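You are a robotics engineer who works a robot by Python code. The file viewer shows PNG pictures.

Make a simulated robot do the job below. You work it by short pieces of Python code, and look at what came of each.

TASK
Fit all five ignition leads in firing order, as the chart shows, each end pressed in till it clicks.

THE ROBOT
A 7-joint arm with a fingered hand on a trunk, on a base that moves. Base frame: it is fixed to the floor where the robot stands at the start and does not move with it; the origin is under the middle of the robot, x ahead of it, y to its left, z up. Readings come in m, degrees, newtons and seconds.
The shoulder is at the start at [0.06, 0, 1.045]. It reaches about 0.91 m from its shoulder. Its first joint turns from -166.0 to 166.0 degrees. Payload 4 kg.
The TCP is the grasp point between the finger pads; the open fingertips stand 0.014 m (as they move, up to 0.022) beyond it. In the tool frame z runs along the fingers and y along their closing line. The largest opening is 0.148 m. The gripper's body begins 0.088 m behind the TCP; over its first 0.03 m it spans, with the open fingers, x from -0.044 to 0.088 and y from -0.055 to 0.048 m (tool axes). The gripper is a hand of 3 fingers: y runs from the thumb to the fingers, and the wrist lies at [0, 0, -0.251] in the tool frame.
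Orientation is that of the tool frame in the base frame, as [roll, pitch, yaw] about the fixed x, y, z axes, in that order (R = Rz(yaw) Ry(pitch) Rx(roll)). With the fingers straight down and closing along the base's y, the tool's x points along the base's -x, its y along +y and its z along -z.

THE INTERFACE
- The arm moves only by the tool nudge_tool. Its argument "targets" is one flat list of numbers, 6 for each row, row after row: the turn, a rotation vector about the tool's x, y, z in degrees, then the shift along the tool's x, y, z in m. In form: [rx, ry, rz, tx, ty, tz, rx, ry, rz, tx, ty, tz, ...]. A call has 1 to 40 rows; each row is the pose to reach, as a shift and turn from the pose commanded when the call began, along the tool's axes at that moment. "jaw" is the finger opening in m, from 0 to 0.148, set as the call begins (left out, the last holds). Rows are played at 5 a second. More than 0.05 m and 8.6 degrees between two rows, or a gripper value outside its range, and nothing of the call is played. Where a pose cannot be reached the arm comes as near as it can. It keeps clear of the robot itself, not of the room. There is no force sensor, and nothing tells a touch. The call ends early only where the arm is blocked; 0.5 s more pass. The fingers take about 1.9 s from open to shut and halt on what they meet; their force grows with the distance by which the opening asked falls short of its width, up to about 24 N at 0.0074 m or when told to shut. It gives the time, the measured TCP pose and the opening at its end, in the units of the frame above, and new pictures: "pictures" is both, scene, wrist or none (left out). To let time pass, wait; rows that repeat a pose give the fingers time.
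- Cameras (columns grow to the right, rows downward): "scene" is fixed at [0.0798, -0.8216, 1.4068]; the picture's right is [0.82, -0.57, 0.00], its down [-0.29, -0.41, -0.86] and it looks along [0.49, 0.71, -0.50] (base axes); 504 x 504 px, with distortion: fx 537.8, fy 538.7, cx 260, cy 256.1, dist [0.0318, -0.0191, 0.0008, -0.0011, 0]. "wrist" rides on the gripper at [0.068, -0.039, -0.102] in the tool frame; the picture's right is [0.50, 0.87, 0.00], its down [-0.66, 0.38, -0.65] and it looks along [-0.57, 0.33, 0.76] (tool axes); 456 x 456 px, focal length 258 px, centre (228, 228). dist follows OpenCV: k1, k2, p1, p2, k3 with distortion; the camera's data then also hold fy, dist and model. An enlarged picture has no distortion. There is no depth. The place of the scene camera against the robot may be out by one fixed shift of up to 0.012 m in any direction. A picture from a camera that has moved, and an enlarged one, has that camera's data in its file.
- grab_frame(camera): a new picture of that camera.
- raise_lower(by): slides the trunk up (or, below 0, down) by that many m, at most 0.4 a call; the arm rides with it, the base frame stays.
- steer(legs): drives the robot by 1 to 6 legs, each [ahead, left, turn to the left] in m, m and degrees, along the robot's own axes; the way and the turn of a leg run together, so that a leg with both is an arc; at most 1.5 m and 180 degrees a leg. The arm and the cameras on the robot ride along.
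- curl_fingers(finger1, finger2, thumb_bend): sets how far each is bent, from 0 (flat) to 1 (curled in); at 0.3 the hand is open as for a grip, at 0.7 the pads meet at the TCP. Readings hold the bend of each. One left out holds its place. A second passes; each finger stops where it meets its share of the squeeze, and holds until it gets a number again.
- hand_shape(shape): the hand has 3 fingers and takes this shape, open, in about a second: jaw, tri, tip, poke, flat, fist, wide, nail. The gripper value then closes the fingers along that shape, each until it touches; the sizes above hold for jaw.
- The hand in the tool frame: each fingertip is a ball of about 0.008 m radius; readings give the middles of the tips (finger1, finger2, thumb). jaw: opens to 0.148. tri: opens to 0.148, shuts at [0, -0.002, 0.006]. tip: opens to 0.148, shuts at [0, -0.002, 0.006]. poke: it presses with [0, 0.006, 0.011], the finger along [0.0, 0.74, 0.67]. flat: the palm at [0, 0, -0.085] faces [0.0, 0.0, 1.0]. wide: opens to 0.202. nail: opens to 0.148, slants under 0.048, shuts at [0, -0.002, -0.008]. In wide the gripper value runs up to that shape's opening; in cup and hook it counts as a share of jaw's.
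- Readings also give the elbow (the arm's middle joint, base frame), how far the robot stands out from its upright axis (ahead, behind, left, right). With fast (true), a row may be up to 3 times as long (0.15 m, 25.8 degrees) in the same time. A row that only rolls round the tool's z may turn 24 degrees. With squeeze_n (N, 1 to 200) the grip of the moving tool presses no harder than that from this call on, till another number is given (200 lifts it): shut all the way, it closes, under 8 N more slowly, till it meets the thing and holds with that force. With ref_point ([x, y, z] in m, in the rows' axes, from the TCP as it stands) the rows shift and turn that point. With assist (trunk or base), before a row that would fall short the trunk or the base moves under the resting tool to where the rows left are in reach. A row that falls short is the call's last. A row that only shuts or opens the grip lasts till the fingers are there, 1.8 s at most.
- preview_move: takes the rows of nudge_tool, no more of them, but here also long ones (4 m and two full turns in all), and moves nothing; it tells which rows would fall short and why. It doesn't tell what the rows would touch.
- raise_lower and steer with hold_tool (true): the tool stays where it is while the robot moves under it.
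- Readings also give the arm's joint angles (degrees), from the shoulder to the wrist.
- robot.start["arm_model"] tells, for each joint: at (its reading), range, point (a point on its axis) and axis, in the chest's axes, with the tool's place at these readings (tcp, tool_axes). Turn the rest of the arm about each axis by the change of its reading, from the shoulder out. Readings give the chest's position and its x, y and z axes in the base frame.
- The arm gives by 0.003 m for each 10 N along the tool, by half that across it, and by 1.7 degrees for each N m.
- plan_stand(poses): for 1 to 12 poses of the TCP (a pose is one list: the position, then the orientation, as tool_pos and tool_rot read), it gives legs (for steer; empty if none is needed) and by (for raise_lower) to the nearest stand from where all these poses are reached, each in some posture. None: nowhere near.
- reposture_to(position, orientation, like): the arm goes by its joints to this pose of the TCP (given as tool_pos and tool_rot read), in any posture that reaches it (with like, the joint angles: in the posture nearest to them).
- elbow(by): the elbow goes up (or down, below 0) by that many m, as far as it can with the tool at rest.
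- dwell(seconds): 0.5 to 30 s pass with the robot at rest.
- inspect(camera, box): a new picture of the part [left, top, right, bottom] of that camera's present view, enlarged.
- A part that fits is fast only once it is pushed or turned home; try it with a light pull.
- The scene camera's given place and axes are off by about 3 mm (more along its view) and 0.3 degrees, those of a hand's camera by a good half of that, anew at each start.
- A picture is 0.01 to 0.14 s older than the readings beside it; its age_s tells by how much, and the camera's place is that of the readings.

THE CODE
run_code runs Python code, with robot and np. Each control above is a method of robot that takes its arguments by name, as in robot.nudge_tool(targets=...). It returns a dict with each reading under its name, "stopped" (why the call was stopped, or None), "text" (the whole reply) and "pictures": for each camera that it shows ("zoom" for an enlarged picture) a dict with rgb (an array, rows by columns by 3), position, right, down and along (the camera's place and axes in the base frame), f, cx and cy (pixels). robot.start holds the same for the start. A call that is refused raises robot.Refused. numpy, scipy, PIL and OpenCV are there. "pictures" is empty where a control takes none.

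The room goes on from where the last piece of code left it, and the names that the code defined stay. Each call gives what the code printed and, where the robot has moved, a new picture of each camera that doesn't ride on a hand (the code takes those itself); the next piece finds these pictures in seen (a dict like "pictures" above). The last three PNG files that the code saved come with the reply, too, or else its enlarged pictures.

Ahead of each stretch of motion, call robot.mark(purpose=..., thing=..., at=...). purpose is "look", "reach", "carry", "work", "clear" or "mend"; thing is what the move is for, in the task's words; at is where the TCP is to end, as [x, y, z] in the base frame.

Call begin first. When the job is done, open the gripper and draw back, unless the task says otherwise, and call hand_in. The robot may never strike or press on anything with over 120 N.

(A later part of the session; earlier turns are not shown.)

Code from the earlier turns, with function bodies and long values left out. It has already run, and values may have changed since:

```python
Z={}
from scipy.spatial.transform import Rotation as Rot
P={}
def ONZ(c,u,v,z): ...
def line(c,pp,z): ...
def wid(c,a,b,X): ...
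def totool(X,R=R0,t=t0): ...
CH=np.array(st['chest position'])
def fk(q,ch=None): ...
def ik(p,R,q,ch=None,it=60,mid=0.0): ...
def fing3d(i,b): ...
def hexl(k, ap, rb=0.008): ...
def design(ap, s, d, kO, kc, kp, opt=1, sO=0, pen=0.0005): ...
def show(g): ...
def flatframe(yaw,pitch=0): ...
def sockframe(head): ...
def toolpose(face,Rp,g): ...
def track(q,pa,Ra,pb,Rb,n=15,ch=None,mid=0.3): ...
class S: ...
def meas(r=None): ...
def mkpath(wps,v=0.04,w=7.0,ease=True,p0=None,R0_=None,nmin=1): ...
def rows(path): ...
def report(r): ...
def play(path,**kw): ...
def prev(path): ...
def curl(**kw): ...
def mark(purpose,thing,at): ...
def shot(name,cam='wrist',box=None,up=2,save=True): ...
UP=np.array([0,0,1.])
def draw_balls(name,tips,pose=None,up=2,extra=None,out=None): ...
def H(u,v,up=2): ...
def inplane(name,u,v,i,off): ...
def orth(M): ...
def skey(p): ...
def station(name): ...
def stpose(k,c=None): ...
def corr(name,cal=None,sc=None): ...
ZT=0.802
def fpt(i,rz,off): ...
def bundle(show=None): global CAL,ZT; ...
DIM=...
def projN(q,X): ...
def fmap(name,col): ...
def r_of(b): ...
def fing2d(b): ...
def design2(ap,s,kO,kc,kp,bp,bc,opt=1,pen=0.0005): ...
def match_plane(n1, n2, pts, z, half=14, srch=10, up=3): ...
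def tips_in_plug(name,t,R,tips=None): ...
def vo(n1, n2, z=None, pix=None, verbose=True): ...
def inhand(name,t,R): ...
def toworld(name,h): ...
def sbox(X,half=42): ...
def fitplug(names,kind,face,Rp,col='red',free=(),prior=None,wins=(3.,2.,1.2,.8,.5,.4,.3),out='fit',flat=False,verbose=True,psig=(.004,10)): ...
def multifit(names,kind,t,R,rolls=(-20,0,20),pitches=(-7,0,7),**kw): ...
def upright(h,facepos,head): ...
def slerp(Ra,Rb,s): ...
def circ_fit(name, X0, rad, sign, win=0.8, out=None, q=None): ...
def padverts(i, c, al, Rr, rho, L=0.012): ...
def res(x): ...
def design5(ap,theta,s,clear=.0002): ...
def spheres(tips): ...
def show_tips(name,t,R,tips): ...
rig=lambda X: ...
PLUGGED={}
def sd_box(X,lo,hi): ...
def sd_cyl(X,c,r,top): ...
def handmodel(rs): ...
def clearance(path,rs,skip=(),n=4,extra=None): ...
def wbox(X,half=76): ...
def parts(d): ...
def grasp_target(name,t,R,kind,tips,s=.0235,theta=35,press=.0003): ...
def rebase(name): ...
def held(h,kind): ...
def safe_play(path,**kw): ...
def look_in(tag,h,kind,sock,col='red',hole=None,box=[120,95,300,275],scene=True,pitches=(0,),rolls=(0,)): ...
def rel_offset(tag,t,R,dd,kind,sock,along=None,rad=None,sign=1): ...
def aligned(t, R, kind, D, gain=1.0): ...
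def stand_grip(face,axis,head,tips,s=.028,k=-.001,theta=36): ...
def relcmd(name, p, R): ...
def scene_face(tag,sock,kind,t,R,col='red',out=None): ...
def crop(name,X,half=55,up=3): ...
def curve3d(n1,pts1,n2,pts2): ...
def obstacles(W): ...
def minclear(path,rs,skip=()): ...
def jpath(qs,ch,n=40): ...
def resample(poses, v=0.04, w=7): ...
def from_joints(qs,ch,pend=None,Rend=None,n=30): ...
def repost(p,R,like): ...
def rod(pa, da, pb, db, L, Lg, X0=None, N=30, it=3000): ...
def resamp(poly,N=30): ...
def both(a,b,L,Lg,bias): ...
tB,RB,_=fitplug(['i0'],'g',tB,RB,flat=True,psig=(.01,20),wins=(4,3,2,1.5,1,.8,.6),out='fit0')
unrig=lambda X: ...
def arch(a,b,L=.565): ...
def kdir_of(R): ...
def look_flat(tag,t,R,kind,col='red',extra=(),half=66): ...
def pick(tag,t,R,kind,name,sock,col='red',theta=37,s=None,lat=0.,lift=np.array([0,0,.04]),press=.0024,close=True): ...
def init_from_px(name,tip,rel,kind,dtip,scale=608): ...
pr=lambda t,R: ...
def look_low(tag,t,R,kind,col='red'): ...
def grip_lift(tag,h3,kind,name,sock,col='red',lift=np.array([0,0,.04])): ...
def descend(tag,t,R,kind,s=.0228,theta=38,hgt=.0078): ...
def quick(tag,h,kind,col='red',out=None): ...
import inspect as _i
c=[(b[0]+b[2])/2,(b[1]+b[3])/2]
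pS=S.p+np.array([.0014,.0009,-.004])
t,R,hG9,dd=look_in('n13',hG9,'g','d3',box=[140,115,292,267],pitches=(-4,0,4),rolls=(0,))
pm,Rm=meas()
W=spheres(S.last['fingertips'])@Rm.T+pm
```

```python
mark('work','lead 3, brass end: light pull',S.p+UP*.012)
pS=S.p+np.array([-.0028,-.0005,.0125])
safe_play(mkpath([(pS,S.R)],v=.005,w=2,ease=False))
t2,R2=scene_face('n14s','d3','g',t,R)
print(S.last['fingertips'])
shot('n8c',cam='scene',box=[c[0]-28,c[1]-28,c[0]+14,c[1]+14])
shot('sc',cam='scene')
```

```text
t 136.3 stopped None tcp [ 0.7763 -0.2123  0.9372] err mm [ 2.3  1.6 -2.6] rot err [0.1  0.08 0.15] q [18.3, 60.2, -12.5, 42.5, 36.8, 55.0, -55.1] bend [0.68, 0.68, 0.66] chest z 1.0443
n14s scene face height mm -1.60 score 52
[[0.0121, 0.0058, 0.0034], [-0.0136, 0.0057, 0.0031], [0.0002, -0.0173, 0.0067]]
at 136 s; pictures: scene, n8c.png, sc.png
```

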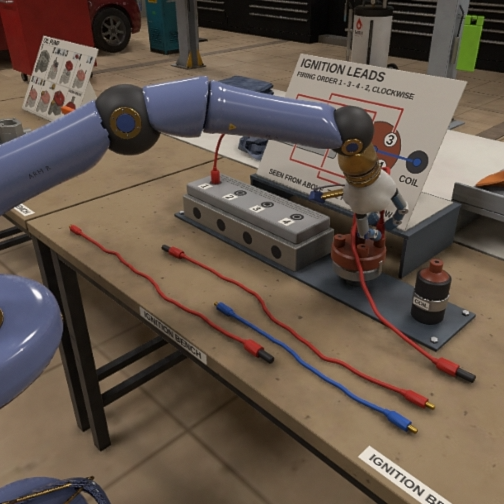

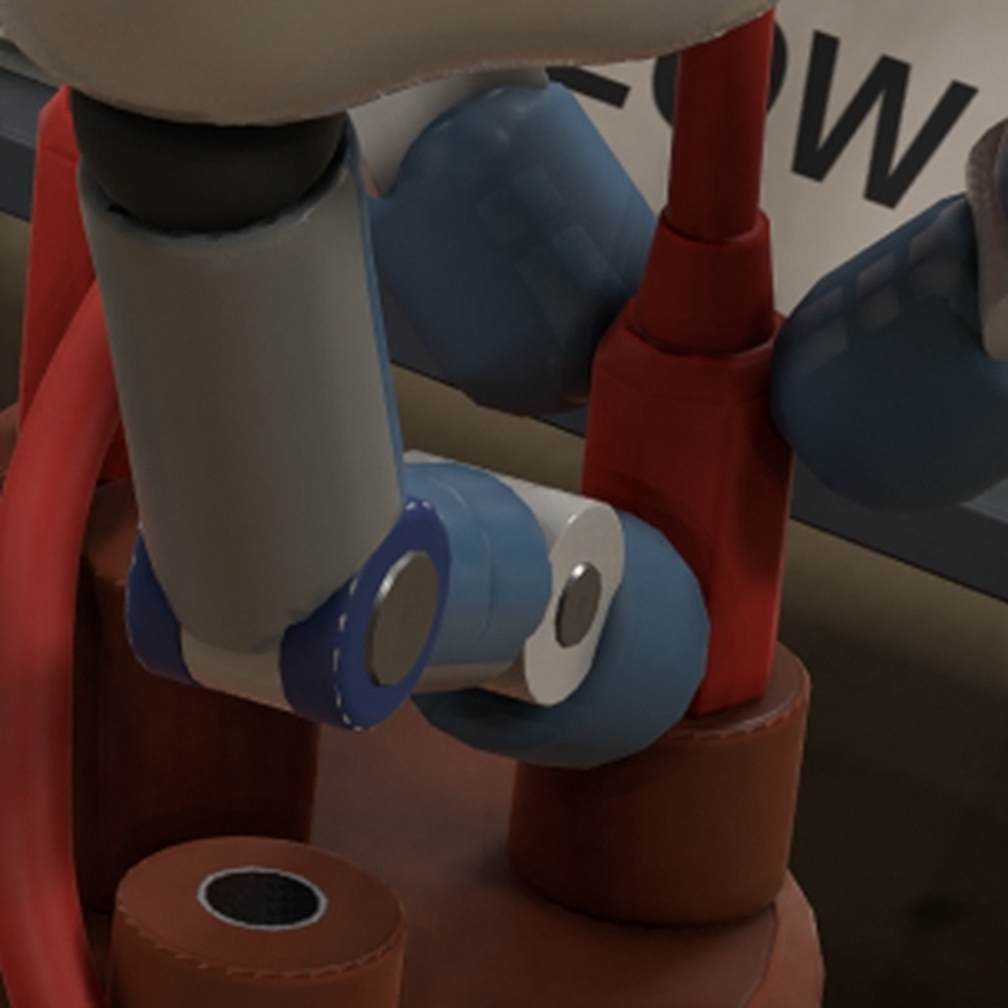

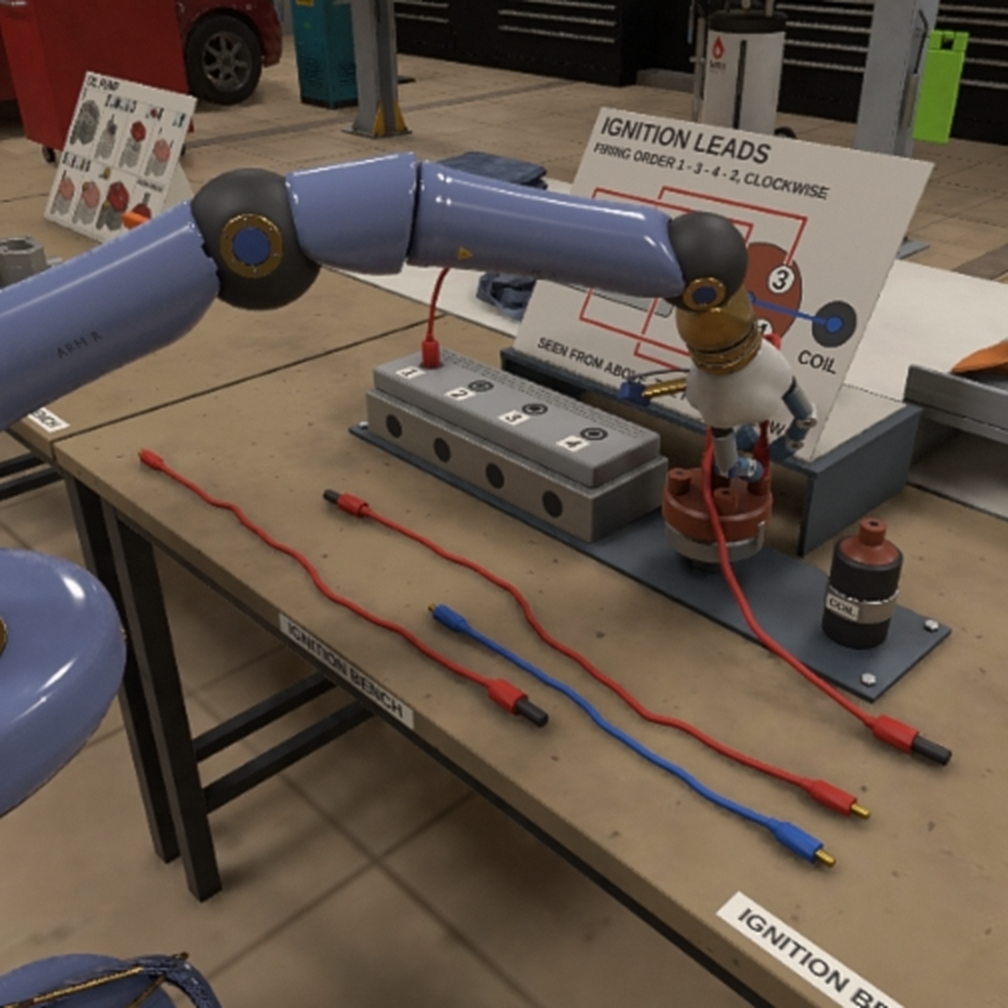

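```python
shot('w',cam='wrist')
shot('sc2',cam='scene',box=[290,130,440,280])
shot('sb',cam='scene',box=[420,335,495,410])
```

```text
at 136 s; pictures: w.png, sc2.png, sb.png
```

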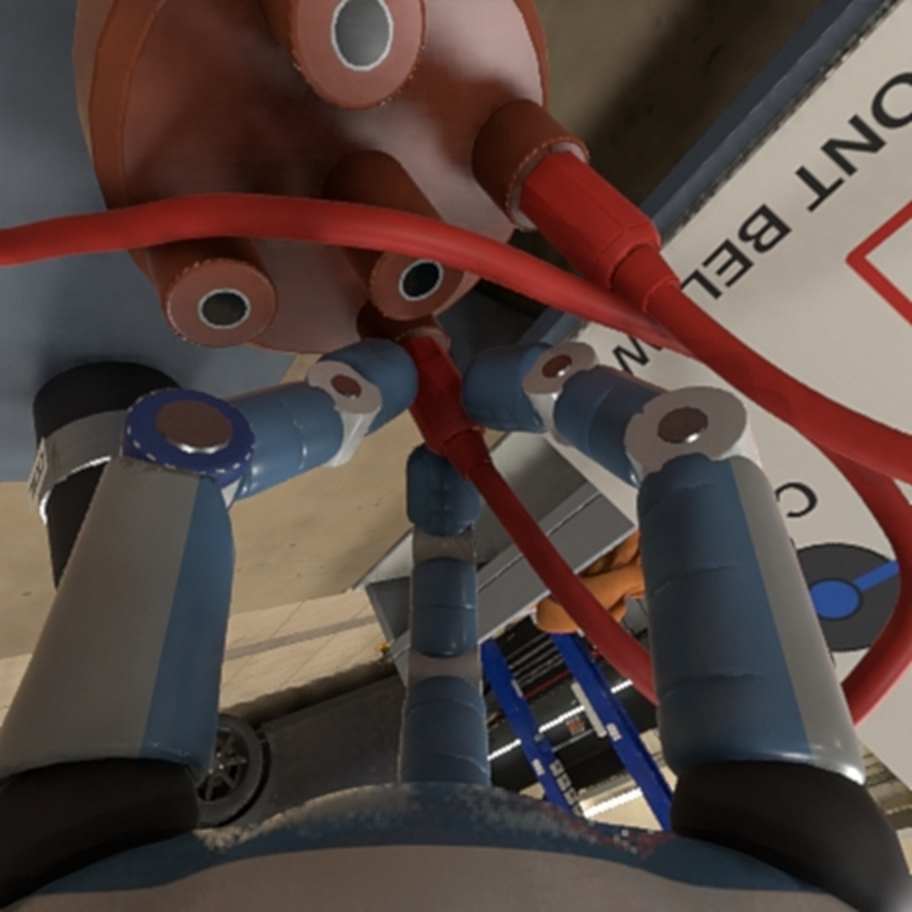

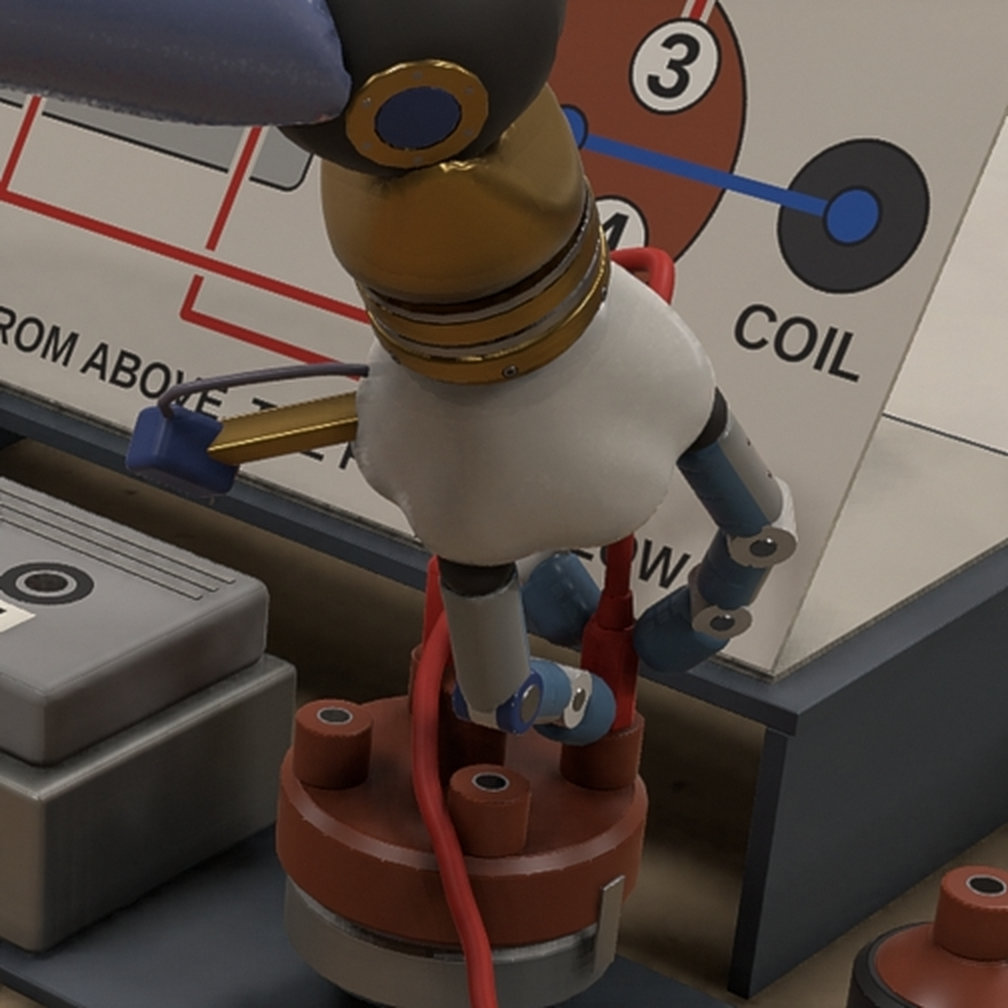

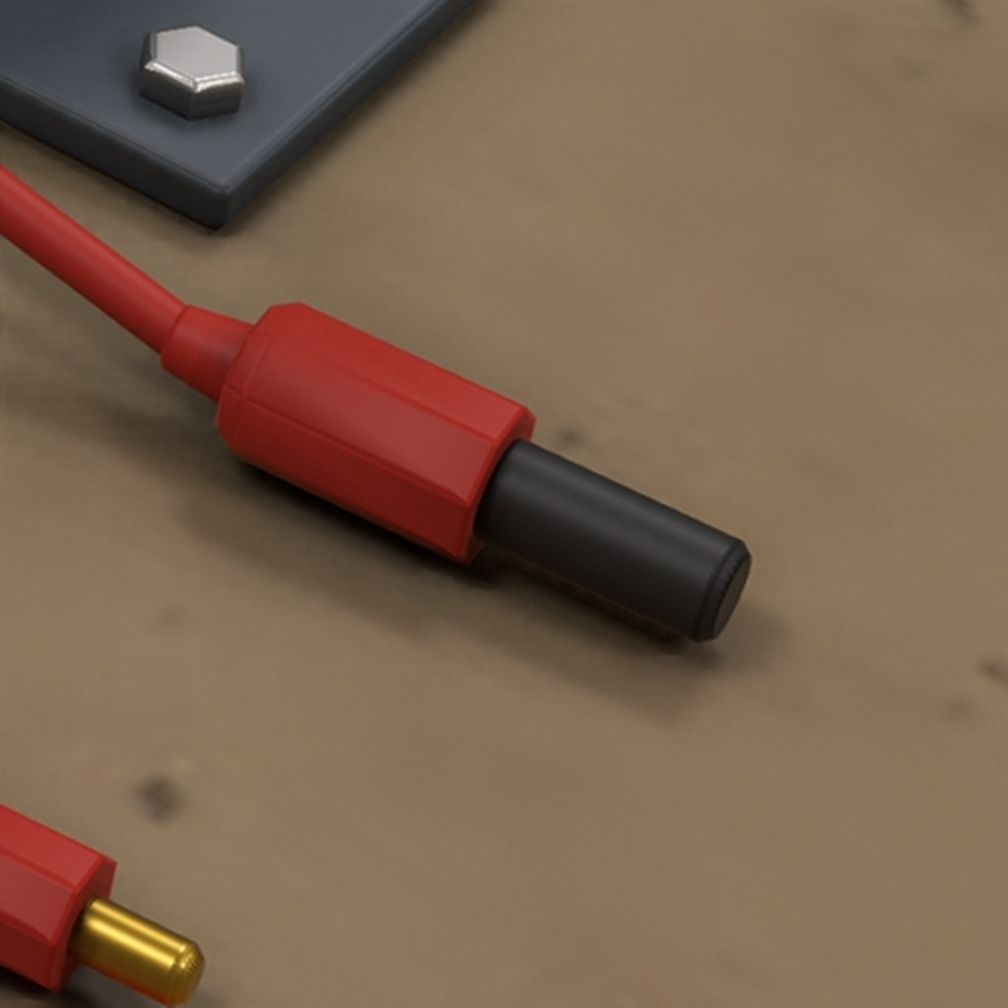

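```python
k=Z['sb']['rgb'].shape[0];print(k);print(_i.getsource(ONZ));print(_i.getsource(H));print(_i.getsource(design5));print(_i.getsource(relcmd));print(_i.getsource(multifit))
zc=ZT+DIM['b']['ap']
a=ONZ('sb',722,590,zc);b=ONZ('sb',180,335,zc);print(a,b)
yaw=np.degrees(np.arctan2(*(a-b)[[1,0]]));Rf=flatframe(yaw);t0=a-Rf[:,0]*DIM['b']['Lp']
pr=lambda t,R:[((t+R@[-.012,0,0])[2]-zc)/.0004,R[2,0]/np.radians(1.5)]
tB,RB,ddB=multifit(['sb'],'b',t0,Rf,rolls=(-15,0,15),pitches=(0,),prior=pr,psig=(.006,10))
TIPB=[[.021,.012,.006],[-.021,.012,.006],[0,-.015,.006]]
for th in (38,45):
    pg,Rg=grasp_target(None,tB,RB,'b',TIPB,s=.0228,theta=th,press=0)
    print(th,pg,Rg[:,2]);print(robot.preview_move(targets=rows([(S.p+np.array([-.08,-.02,.06]),S.R),(pg+UP*.1,Rg),(pg,Rg)]))['text'])
```

```text
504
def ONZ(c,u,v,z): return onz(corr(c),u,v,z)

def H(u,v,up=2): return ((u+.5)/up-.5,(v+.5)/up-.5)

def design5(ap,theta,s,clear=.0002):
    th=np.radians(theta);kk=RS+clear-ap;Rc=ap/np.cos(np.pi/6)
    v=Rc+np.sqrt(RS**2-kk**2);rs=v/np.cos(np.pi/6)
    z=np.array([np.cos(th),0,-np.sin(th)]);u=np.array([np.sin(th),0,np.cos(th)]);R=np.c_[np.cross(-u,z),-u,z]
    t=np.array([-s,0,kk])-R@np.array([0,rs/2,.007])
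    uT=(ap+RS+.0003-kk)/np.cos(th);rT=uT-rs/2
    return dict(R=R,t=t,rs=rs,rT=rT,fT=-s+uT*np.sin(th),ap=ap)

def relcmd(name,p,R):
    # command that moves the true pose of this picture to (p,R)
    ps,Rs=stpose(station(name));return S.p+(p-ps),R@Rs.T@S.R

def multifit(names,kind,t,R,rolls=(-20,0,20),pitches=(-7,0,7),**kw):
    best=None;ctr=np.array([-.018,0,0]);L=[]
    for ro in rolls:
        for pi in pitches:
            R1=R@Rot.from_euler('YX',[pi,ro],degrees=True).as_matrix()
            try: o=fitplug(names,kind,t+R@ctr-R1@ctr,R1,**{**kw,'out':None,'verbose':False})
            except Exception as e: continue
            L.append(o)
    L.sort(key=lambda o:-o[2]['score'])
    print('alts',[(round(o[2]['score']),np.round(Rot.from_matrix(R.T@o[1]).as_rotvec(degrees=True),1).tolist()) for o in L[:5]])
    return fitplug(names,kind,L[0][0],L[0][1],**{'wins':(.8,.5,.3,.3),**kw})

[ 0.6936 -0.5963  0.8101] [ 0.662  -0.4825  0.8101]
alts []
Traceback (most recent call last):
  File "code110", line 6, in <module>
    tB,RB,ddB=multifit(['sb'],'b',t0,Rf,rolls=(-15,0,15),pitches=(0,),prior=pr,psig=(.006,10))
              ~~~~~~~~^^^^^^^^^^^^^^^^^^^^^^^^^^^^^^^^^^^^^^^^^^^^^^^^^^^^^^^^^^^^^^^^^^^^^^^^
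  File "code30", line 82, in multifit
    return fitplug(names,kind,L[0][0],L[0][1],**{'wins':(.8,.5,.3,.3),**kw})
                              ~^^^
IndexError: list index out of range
at 136 s; pictures: none, as the robot has not moved
```

```python
a=ONZ('sb',*H(722,590),zc);b=ONZ('sb',*H(180,335),zc);print(a,b)
yaw=np.degrees(np.arctan2(*(a-b)[[1,0]]));Rf=flatframe(yaw);t0=a-Rf[:,0]*DIM['b']['Lp']
pr=lambda t,R:[((t+R@[-.012,0,0])[2]-zc)/.0004,R[2,0]/np.radians(3)]
tB,RB,ddB=multifit(['sb'],'b',t0,Rf,rolls=(-15,0,15),pitches=(0,),prior=pr,psig=(.006,10))
TIPB=[[.021,.012,.006],[-.021,.012,.006],[0,-.015,.006]]
for th in (38,45):
    pg,Rg=grasp_target(None,tB,RB,'b',TIPB,s=.0228,theta=th,press=0)
    print(th,pg,Rg[:,2]);print(robot.preview_move(targets=rows([(S.p+np.array([-.08,-.02,.06]),S.R),(pg+UP*.1,Rg),(pg,Rg)]))['text'])
```

```text
[ 0.7066 -0.4978  0.8101] [ 0.6905 -0.4331  0.8101]
alts [(155, [0.9, -2.3, -2.6]), (155, [0.9, -2.3, -2.6]), (151, [7.8, -2.0, -2.1])]
face [ 0.6995 -0.4717  0.8102] axis [ 0.1951 -0.9799  0.0408] yaw -78.7 {} inl [(164, 174)] score 155.5 scene off [0. 0.]
38 [ 0.6955 -0.4517  0.8251] [ 0.1538 -0.7728 -0.6157]
would fall short: row 2 (row 2: the arm is stretched; short by 0.115 m and 56.0 degrees; another posture of the arm reaches the last pose; with assist the robot looks for a place from which the rows are in reach)
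fingertips at the last pose, as now bent (base frame): [[0.683, -0.451, 0.818], [0.71, -0.446, 0.818], [0.7, -0.466, 0.833]]
45 [ 0.6958 -0.4534  0.8247] [ 0.1381 -0.6935 -0.7071]
would fall short: row 2, 3 (row 2: the arm is stretched; short by 0.135 m and 62.0 degrees; another posture of the arm reaches the last pose; with assist the robot looks for a place from which the rows are in reach)
fingertips at the last pose, as now bent (base frame): [[0.684, -0.452, 0.817], [0.71, -0.447, 0.817], [0.7, -0.468, 0.831]]
at 136 s; pictures: scene, fit.png
```

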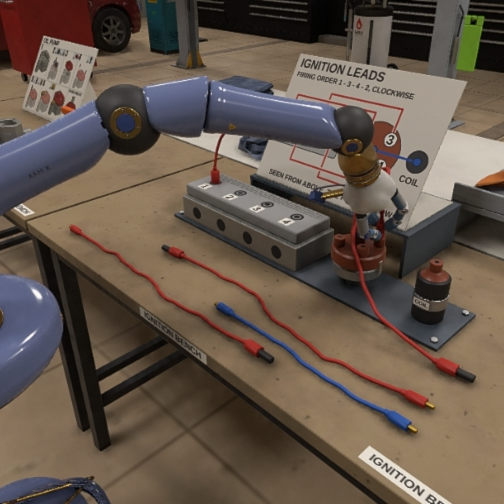

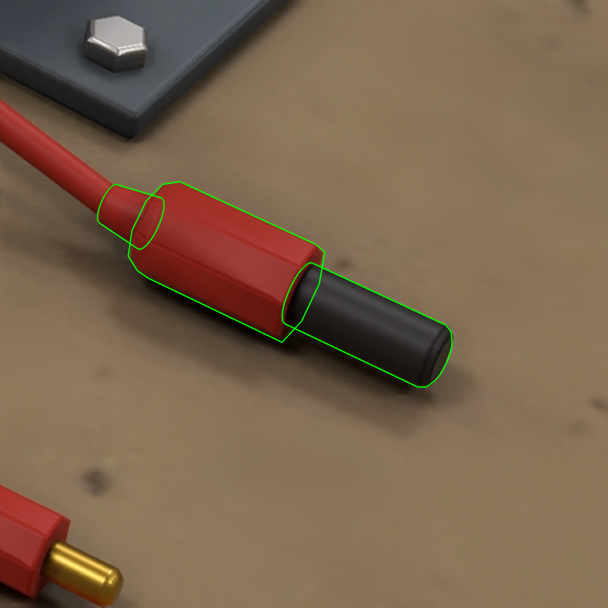

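```python
q0=np.array(S.last['joint angles']);print(q0,S.last['trunk travel left (down, up)'],S.last['chest position'],S.last['stands out'],CH)
PLUGGED['d3']='g'
pg,Rg=grasp_target(None,tB,RB,'b',TIPB,s=.0228,theta=40,press=0)
clearance([(pg,Rg)],[.026,.026,.0145],n=6)
print(np.degrees((Rot.from_matrix(S.R.T@Rg)).as_rotvec()))
def track(path,q,mid=.02):
    out=[]
    for p,R in path:
        q,e=ik(p,R,q,it=25,mid=mid);out.append(np.r_[q,e*1000])
    return np.array(out)
pW=S.p+np.array([-.065,-.021,.055])
for mids in [(.66,-.33,1.02),(.62,-.33,1.0)]:
    wps=[(pW,S.R),(np.array(mids),slerp(S.R,Rg,.55)),(pg+np.array([-.005,0,.06]),Rg),(pg,Rg)]
    path=mkpath(wps,v=.04,w=8)
    print(len(path),robot.preview_move(targets=rows(path))['text'][:300])
    print(np.round(track(path,q0)[::3]))
    clearance(path[3:],[.026,.026,.0145],n=6)
```

```text
[ 18.3  60.2 -12.5  42.5  36.8  55.  -55.1] [-0.48, 0.11] [0.0002, 0.0, 1.0443] [0.805, 0.285, 0.324, 0.303] [-0.0001  0.0004  1.0448]
clearance [('plate', np.float64(-1.1), 'f2.0', 0), ('bench', np.float64(-0.1), 'f1.0', 0), ('coilbody', np.float64(19.2), 'palm', 0), ('coil', np.float64(38.7), 'palm', 0), ('d4', np.float64(53.0), 'wrist', 0), ('cap', np.float64(61.0), 'wrist', 0)]
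[ 64.818  -11.85   -89.8116]
20 every row is in reach
fingertips at the last pose, as now bent (base frame): [[0.683, -0.452, 0.818], [0.71, -0.446, 0.818], [0.7, -0.467, 0.833]]
[[  19.   56.  -12.   49.   37.   54.  -57.    0.]
 [  20.   45.  -14.   58.   31.   59.  -65.    0.]
 [  19.   48.  -18.   48.   19.   68.  -74.    0.]
 [  17.   52.  -21.   41.    7.   72.  -86.    0.]
 [  17.   59.  -24.   34.   -3.   69.  -99.    0.]
 [  18.   71.  -27.   32.  -13.   55. -108.    0.]
 [  16.   81.  -30.   32.  -20.   46. -105.    0.]]
clearance [('plate', np.float64(-1.1), 'f2.0', 16), ('bench', np.float64(-0.1), 'f1.0', 16), ('coilbody', np.float64(19.2), 'palm', 16), ('coil', np.float64(38.7), 'palm', 16), ('d4', np.float64(53.0), 'wrist', 16), ('cap', np.float64(61.0), 'wrist', 16)]
20 every row is in reach
fingertips at the last pose, as now bent (base frame): [[0.683, -0.452, 0.818], [0.71, -0.446, 0.818], [0.7, -0.467, 0.833]]
[[  19.   56.  -12.   48.   37.   54.  -57.    0.]
 [  21.   44.  -13.   61.   32.   57.  -66.    0.]
 [  18.   42.  -17.   62.   18.   61.  -77.    0.]
 [  15.   43.  -21.   62.    5.   60.  -88.    0.]
 [  15.   51.  -23.   54.   -6.   58.  -98.    0.]
 [  17.   68.  -25.   37.  -16.   53. -107.    0.]
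 [  17.   80.  -28.   31.  -23.   46. -104.    0.]]
clearance [('plate', np.float64(-1.1), 'f2.0', 16), ('bench', np.float64(-0.1), 'f1.0', 16), ('coilbody', np.float64(19.2), 'palm', 16), ('coil', np.float64(38.7), 'palm', 16), ('d4', np.float64(53.0), 'wrist', 16), ('cap', np.float64(61.0), 'wrist', 16)]
at 136 s; pictures: scene
```

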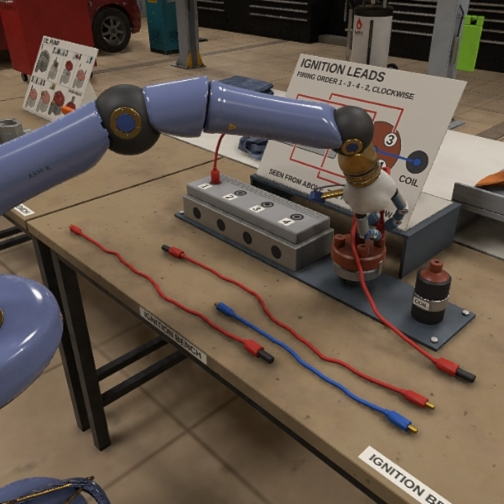

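```python
mark('clear','lead 3, brass end',pW)
curl(finger1=.622,finger2=.622,thumb_bend=.664)
pg,Rg=grasp_target(None,tB,RB,'b',TIPB,s=.0228,theta=38,press=0)
pM=np.array([.65,-.37,.975]);RM=slerp(S.R,Rg,.75)
path=mkpath([(S.p+np.array([-.014,-.004,.006]),S.R),(pW,S.R),(np.array([.65,-.29,1.01]),slerp(S.R,Rg,.35)),(pM,RM)],v=.035,w=8)
clearance(path,[.026,.026,.0145],n=6)
mark('reach','lead 3, black boot',pg)
safe_play(path)
shot('sb',cam='scene',box=[420,335,495,410])
shot('sc',cam='scene')
```

```text
t 137.6 stopped None tcp [ 0.7737 -0.2129  0.9377] err mm [-0.3  1.  -2.1] rot err [ 0.12 -0.02  0.15] q [18.4, 60.0, -12.5, 42.8, 36.8, 54.9, -55.2] bend [0.62, 0.62, 0.66] chest z 1.0445
tips [[0.0219, 0.0103, 0.0029], [-0.0213, 0.0105, 0.004], [-0.0008, -0.0171, 0.0068]] opening 0.0216
clearance [('plug d3', np.float64(5.6), 'f1.0', 0), ('lead d3', np.float64(8.5), 'f2.0', 0), ('lead d1', np.float64(10.8), 'f1.0', 0), ('dc', np.float64(12.0), 'f3.0', 0), ('cable 1', np.float64(13.3), 'f1.0', 0), ('plug d1', np.float64(13.6), 'f1.0', 0)]
t 140.9 stopped None tcp [ 0.6491 -0.3695  0.9736] err mm [-0.9  0.5 -1.4] rot err [0.18 0.16 0.23] q [9.4, 53.5, -28.7, 54.4, -6.8, 54.7, -99.0] bend [0.62, 0.62, 0.66] chest z 1.0464
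at 141 s; pictures: scene, sb.png, sc.png
```

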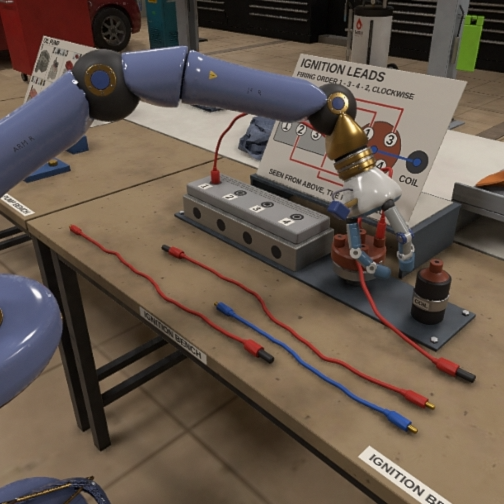

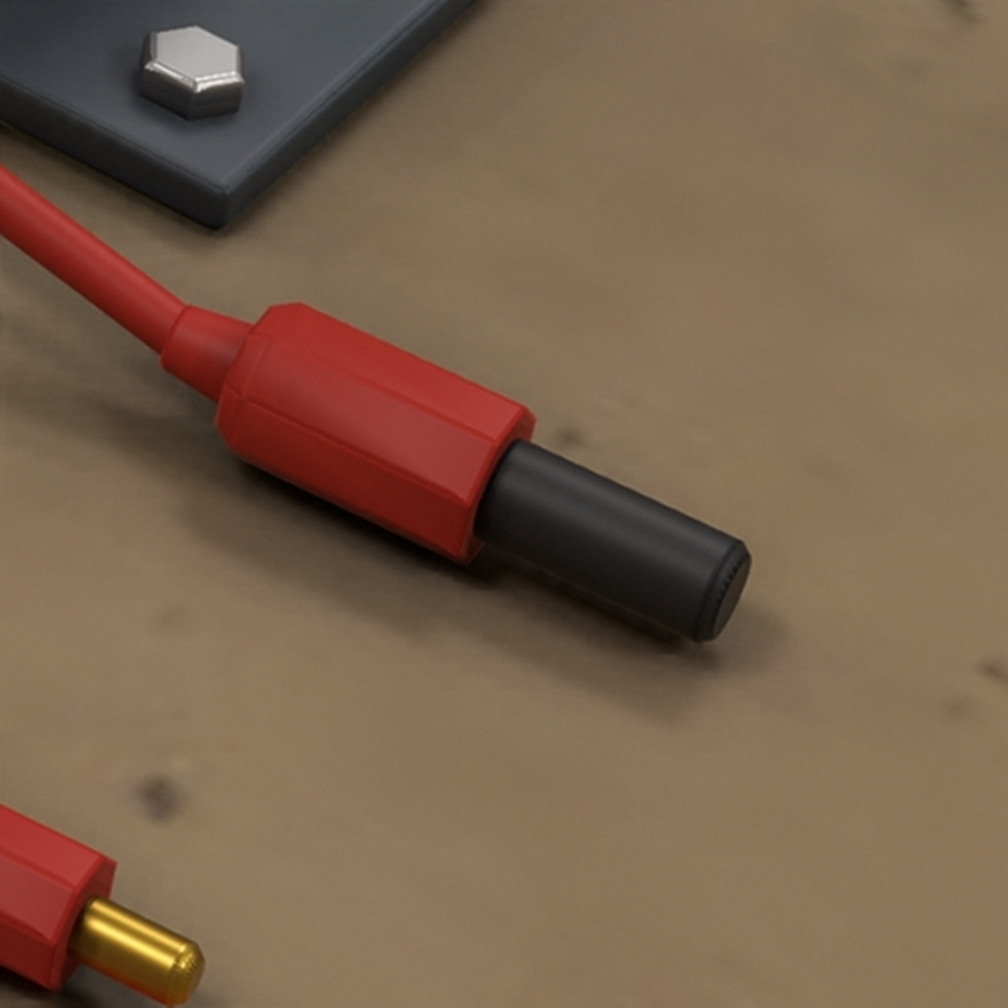

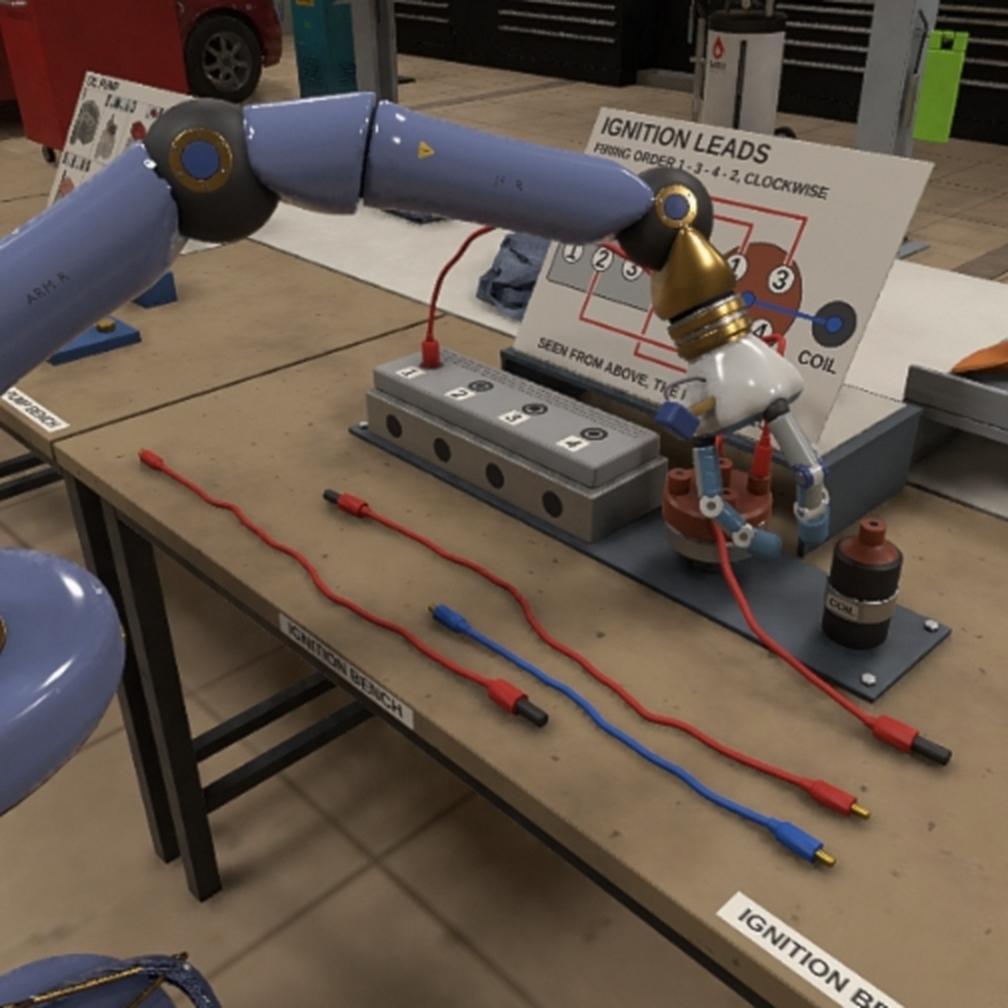

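```python
print(S.last['fingertips'])
cb=ONZ('sb',*H(218,228),ZT);ct=ONZ('sb',*H(222,190),.808);print(cb,ct,rig(cb),rig(ct))
Rf=flatframe(-78.7);print('corner in plug frame',(ct-tB)@Rf*1000)
pg,Rg=grasp_target(None,tB,RB,'b',S.last['fingertips'],s=.0215,theta=40,press=0)
C,N=handmodel([.025,.025,.016]);W=C[:,:3]@Rg.T+pg
for w,c_,n in zip(W,C,N):
    if n in('f2.0','f2.1'): print(n,np.round((w-tB)@Rf*1000,1),np.round(rig(w)*1000,1),c_[3])
path=mkpath([(np.array([.68,-.435,.905]),slerp(S.R,Rg,.85)),(pg+UP*.03,Rg)],v=.03,w=6)
clearance(path,[.025,.025,.016],n=4)
safe_play(path)
tB,RB=look_flat('b1',tB,RB,'b',extra=['sb'])
```

```text
[[0.0204, 0.0102, 0.0053], [-0.0202, 0.0116, 0.0061], [0.0002, -0.0145, 0.0063]]
[ 0.7203 -0.4161  0.8003] [ 0.7182 -0.4169  0.808 ] [-0.0698 -0.3786  0.8003] [-0.072  -0.3791  0.808 ]
corner in plug frame [-50.1271  29.1318  -2.2095]
f2.0 [-21.4  21.4   0. ] [ -79.  -408.   810.3] 0.0103
f2.0 [-26.6  25.2   1.6] [ -75.4 -402.7  811.8] 0.0103
f2.0 [-31.8  28.9   3.2] [ -71.8 -397.4  813.4] 0.0103
f2.0 [-37.   32.6   4.8] [ -68.2 -392.1  815. ] 0.0103
f2.1 [-37.   32.6   4.8] [ -68.2 -392.1  815. ] 0.0098
f2.1 [-44.2  35.4   8.6] [ -65.6 -384.8  818.9] 0.0098
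f2.1 [-51.4  38.3  12.5] [ -62.9 -377.6  822.7] 0.0098
f2.1 [-58.6  41.1  16.4] [ -60.2 -370.3  826.6] 0.0098
f2.1 [-65.7  44.   20.3] [ -57.5 -363.1  830.5] 0.0098
clearance [('coilbody', np.float64(21.2), 'palm', 7), ('plate', np.float64(27.2), 'f2.0', 7), ('bench', np.float64(29.6), 'f1.0', 7), ('coil', np.float64(38.8), 'palm', 7)]
t 143.0 stopped None tcp [ 0.6968 -0.4529  0.8526] err mm [ 1.2  0.5 -1.7] rot err [ 0.16 -0.27  0.14] q [16.0, 79.6, -31.4, 31.3, -17.5, 46.3, -106.7] bend [0.62, 0.62, 0.66] chest z 1.0464
alts [(260, [0.1, 3.6, 3.9]), (260, [0.1, 3.6, 3.9]), (251, [6.5, 3.9, 3.8])]
face [ 0.6988 -0.4724  0.8098] axis [ 0.2776 -0.959  -0.0569] yaw -73.9 {} inl [(120, 126), (106, 121)] score 207.3 scene off [ 0.1 -0. ]
roll -4.7
pad centres in plug frame mm [[-23.9, -17.8, 30.2], [-19.9, 24.5, 29.6], [-2.7, 1.4, 51.9]]
at 143 s; pictures: scene, fit.png
```

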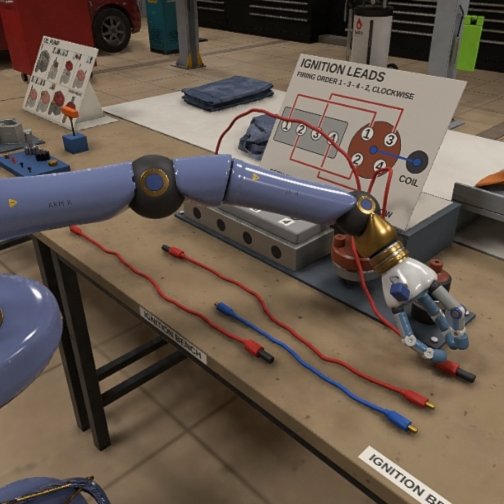

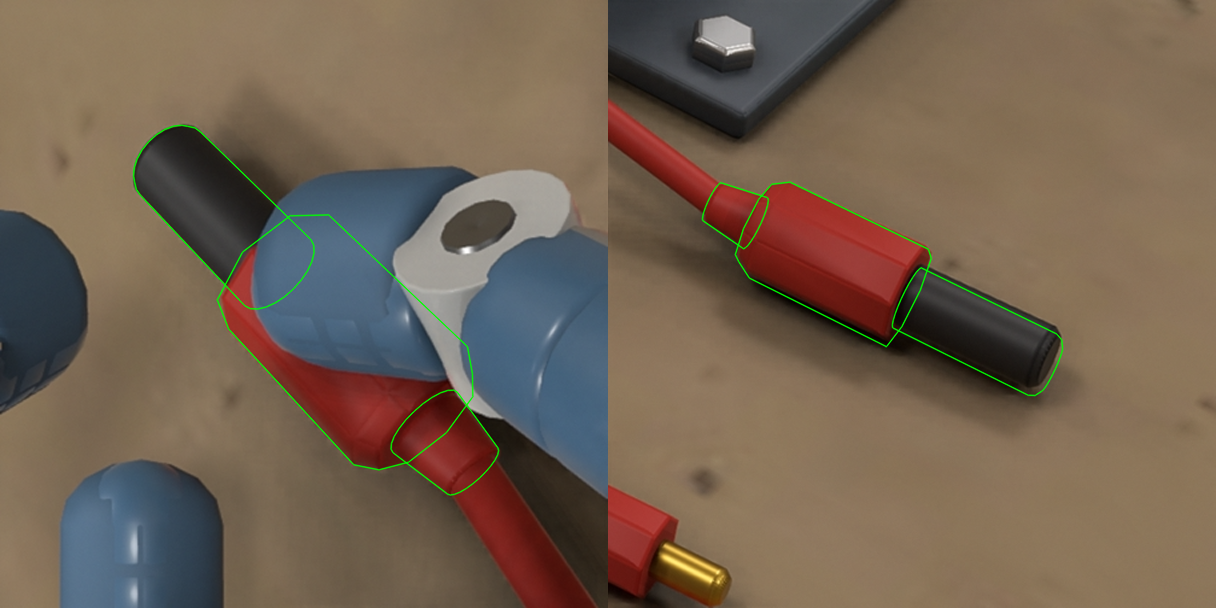

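```python
pr=lambda t,R:[((t+R@[-.012,0,0])[2]-zc-.0001)/.0004,R[2,0]/np.radians(2)]
tB,RB,dd=fitplug(['b1z'],'b',tB,RB,prior=pr,wins=(2,1.2,.8,.5,.3),out=None)
show_tips('b1z',tB,flatframe(np.degrees(np.arctan2(RB[1,0],RB[0,0]))),S.last['fingertips'])
descend('b1',tB,RB,'b',s=.0215,theta=41,hgt=.009)
tB,RB,hB,T=look_low('b2',tB,RB,'b')
print(S.last['fingertips'])
shot('sb2',cam='scene',box=[405,320,495,410])
```

```text
face [ 0.6991 -0.4725  0.8091] axis [ 0.268  -0.9628 -0.0337] yaw -74.4 {} inl [(128, 130)] score 122.1 scene off [0. 0.]
pad centres in plug frame mm [[-23.9, -18.4, 30.9], [-20.3, 24.0, 30.3], [-2.9, 1.1, 52.6]]
t 144.7 stopped None tcp [ 0.695  -0.4549  0.8235] err mm [ 1.7  0.  -0.4] rot err [0.01 0.06 0.08] q [15.4, 78.9, -30.6, 38.4, -18.3, 38.2, -108.1] bend [0.62, 0.62, 0.66] chest z 1.0464
alts [(124, [0.1, -0.2, -0.1]), (124, [0.3, -0.3, -0.1]), (105, [-8.2, 2.5, 1.9])]
face [ 0.7009 -0.473   0.8085] axis [ 0.2668 -0.9633 -0.0293] yaw -74.5 {} inl [(130, 135)] score 123.7 scene off [0. 0.]
pad centres in plug frame mm [[-22.4, -21.3, 0.8], [-21.9, 21.2, 0.2], [-3.2, -0.3, 22.8]]
pad heights over bench [9.7695 8.841 ] plug centre 8.612308454846174 roll -0.4
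[[0.0204, 0.0102, 0.0053], [-0.0202, 0.0116, 0.0061], [0.0002, -0.0145, 0.0063]]
at 145 s; pictures: scene, fit.png, sb2.png
```

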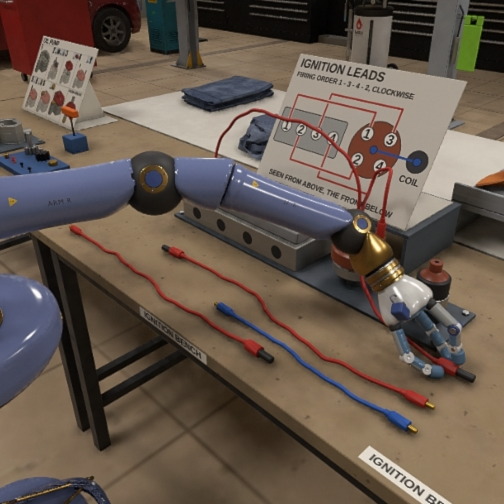

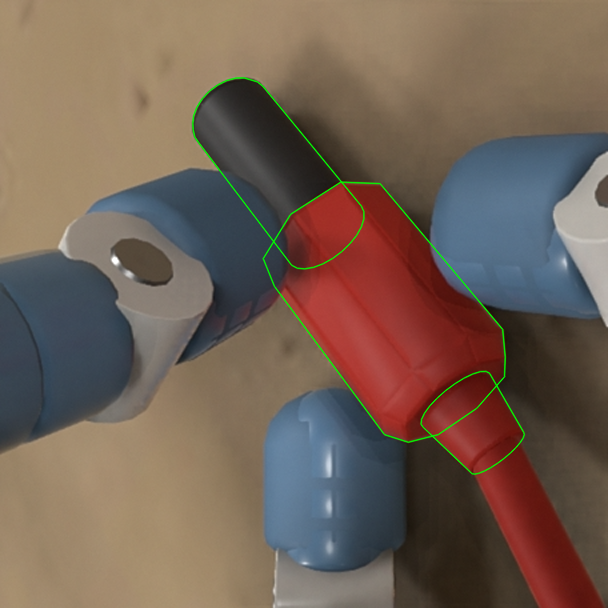

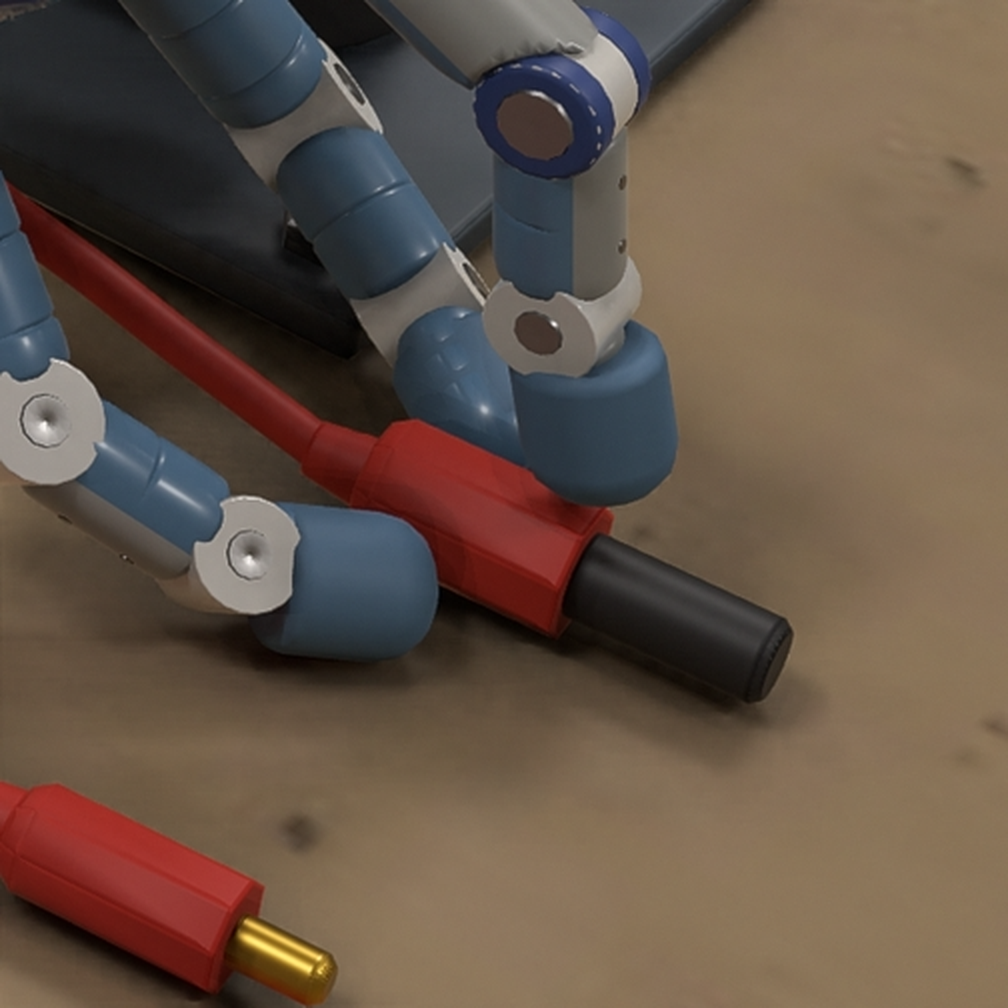

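```python
fwd=np.r_[RB[:2,0],0];fwd/=np.linalg.norm(fwd)
safe_play([(S.p-UP*.0021-fwd*.0012,S.R)]*2)
print(S.last['fingertips'])
curl(finger1=.9,finger2=.9)
shot('b3z',box=[140,130,292,282],save=False)
t,R,dd=multifit(['b3z'],'b',tB,RB,rolls=(-10,0,10),pitches=(0,),wins=(3,1.5,.7,.4));hB=inhand('b3z',t,R)
print(np.round((spheres(S.last['fingertips'])-hB[0])@hB[1]*1000,1),np.degrees(np.arccos(hB[1][2,0])))
```

```text
t 145.6 stopped None tcp [ 0.694  -0.4537  0.8229] err mm [1.  0.1 1.1] rot err [-0.06 -0.06 -0.02] q [15.3, 78.8, -30.7, 38.9, -18.3, 37.8, -107.8] bend [0.62, 0.62, 0.66] chest z 1.0465
[[0.0204, 0.0102, 0.0053], [-0.0202, 0.0116, 0.0061], [0.0002, -0.0145, 0.0063]]
t 146.7 stopped None tcp [ 0.6931 -0.4533  0.8208] err mm [ 0.1  0.5 -1. ] rot err [0.01 0.06 0.08] q [15.2, 78.9, -30.8, 38.9, -18.4, 37.7, -107.8] bend [0.72, 0.61, 0.66] chest z 1.0464
tips [[0.0077, 0.0009, 0.0002], [-0.0209, 0.0088, 0.0082], [0.0002, -0.0145, 0.0063]] opening 0.0047
alts [(28, [-0.1, -0.7, 0.2]), (26, [-16.5, -0.4, 0.1]), (24, [6.5, -4.5, 5.6])]
face [ 0.7038 -0.4726  0.8126] axis [ 0.216  -0.9695 -0.1155] yaw -77.4 {} inl [(99, 114)] score 95.5 scene off [0. 0.]
[[-22.7 -13.6  -0.8]
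 [-21.9  16.2  -6.7]
 [ -6.1  -7.8  14.5]] 34.45220015049127
at 147 s; pictures: scene, fit.png
```

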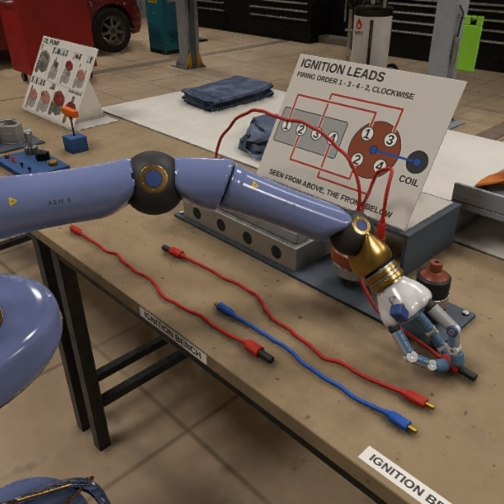

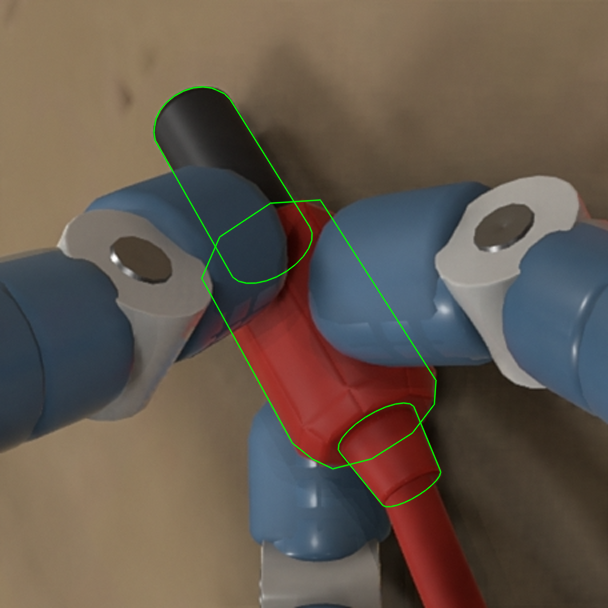

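```python
lat=np.cross(UP,fwd);print(lat)
p_=S.p+fwd*.014-lat*.008
mark('mend','lead 3, black boot: slide it clear of the plate and pinch it evenly',p_)
safe_play(mkpath([(S.p+UP*.003+fwd*.005-lat*.003,S.R),(p_+UP*.0015,S.R)],v=.006,ease=False))
curl(finger1=.622,finger2=.622)
t,R=toworld('b3z',hB)
shot('b4z',box=[140,130,292,282],save=False)
t0=tB+fwd*.014-lat*.003
tB,RB,dd=multifit(['b4z'],'b',t0,RB,rolls=(-20,0,20),pitches=(0,),psig=(.006,6),wins=(5,4,3,2,1.2,.8,.5,.3))
T=show_tips('b4z',tB,RB,S.last['fingertips']);print('plug centre',((tB-RB[:,0]*.015)[2]-ZT)*1000,'roll %.1f'%np.degrees(np.arcsin(RB[2,1])))
shot('sb2',cam='scene',box=[405,320,495,410])
```

```text
[ 0.9637  0.2669 -0.    ]
t 147.6 stopped None tcp [ 0.6899 -0.4683  0.8212] err mm [ 0.9  1.1 -2.1] rot err [ 0.03 -0.03 -0.02] q [17.2, 79.5, -30.0, 37.0, -18.2, 37.9, -109.4] bend [0.72, 0.61, 0.67] chest z 1.0464
t 148.9 stopped None tcp [ 0.6898 -0.4688  0.8221] err mm [ 0.8  0.6 -1.2] rot err [-0.09  0.04  0.08] q [17.2, 79.4, -30.0, 37.2, -18.3, 37.7, -109.3] bend [0.63, 0.65, 0.66] chest z 1.0464
tips [[0.0217, 0.0103, 0.0021], [-0.0167, 0.0064, 0.0057], [0.0002, -0.0145, 0.0063]] opening 0.0187
alts [(12, [37.0, -5.6, 6.2]), (11, [-24.8, -8.8, 1.3]), (10, [-3.4, -6.6, 3.7])]
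face [ 0.7011 -0.4782  0.8122] axis [ 0.3769 -0.9176  0.1262] yaw -67.7 {} inl [(20, 34)] score 20.7 scene off [0. 0.]
pad centres in plug frame mm [[-21.8, -25.2, 13.7], [-12.6, 7.9, -4.6], [5.6, -0.6, 19.5]]
plug centre 10.026126583869143 roll 26.5
at 149 s; pictures: scene, fit.png, sb2.png
```

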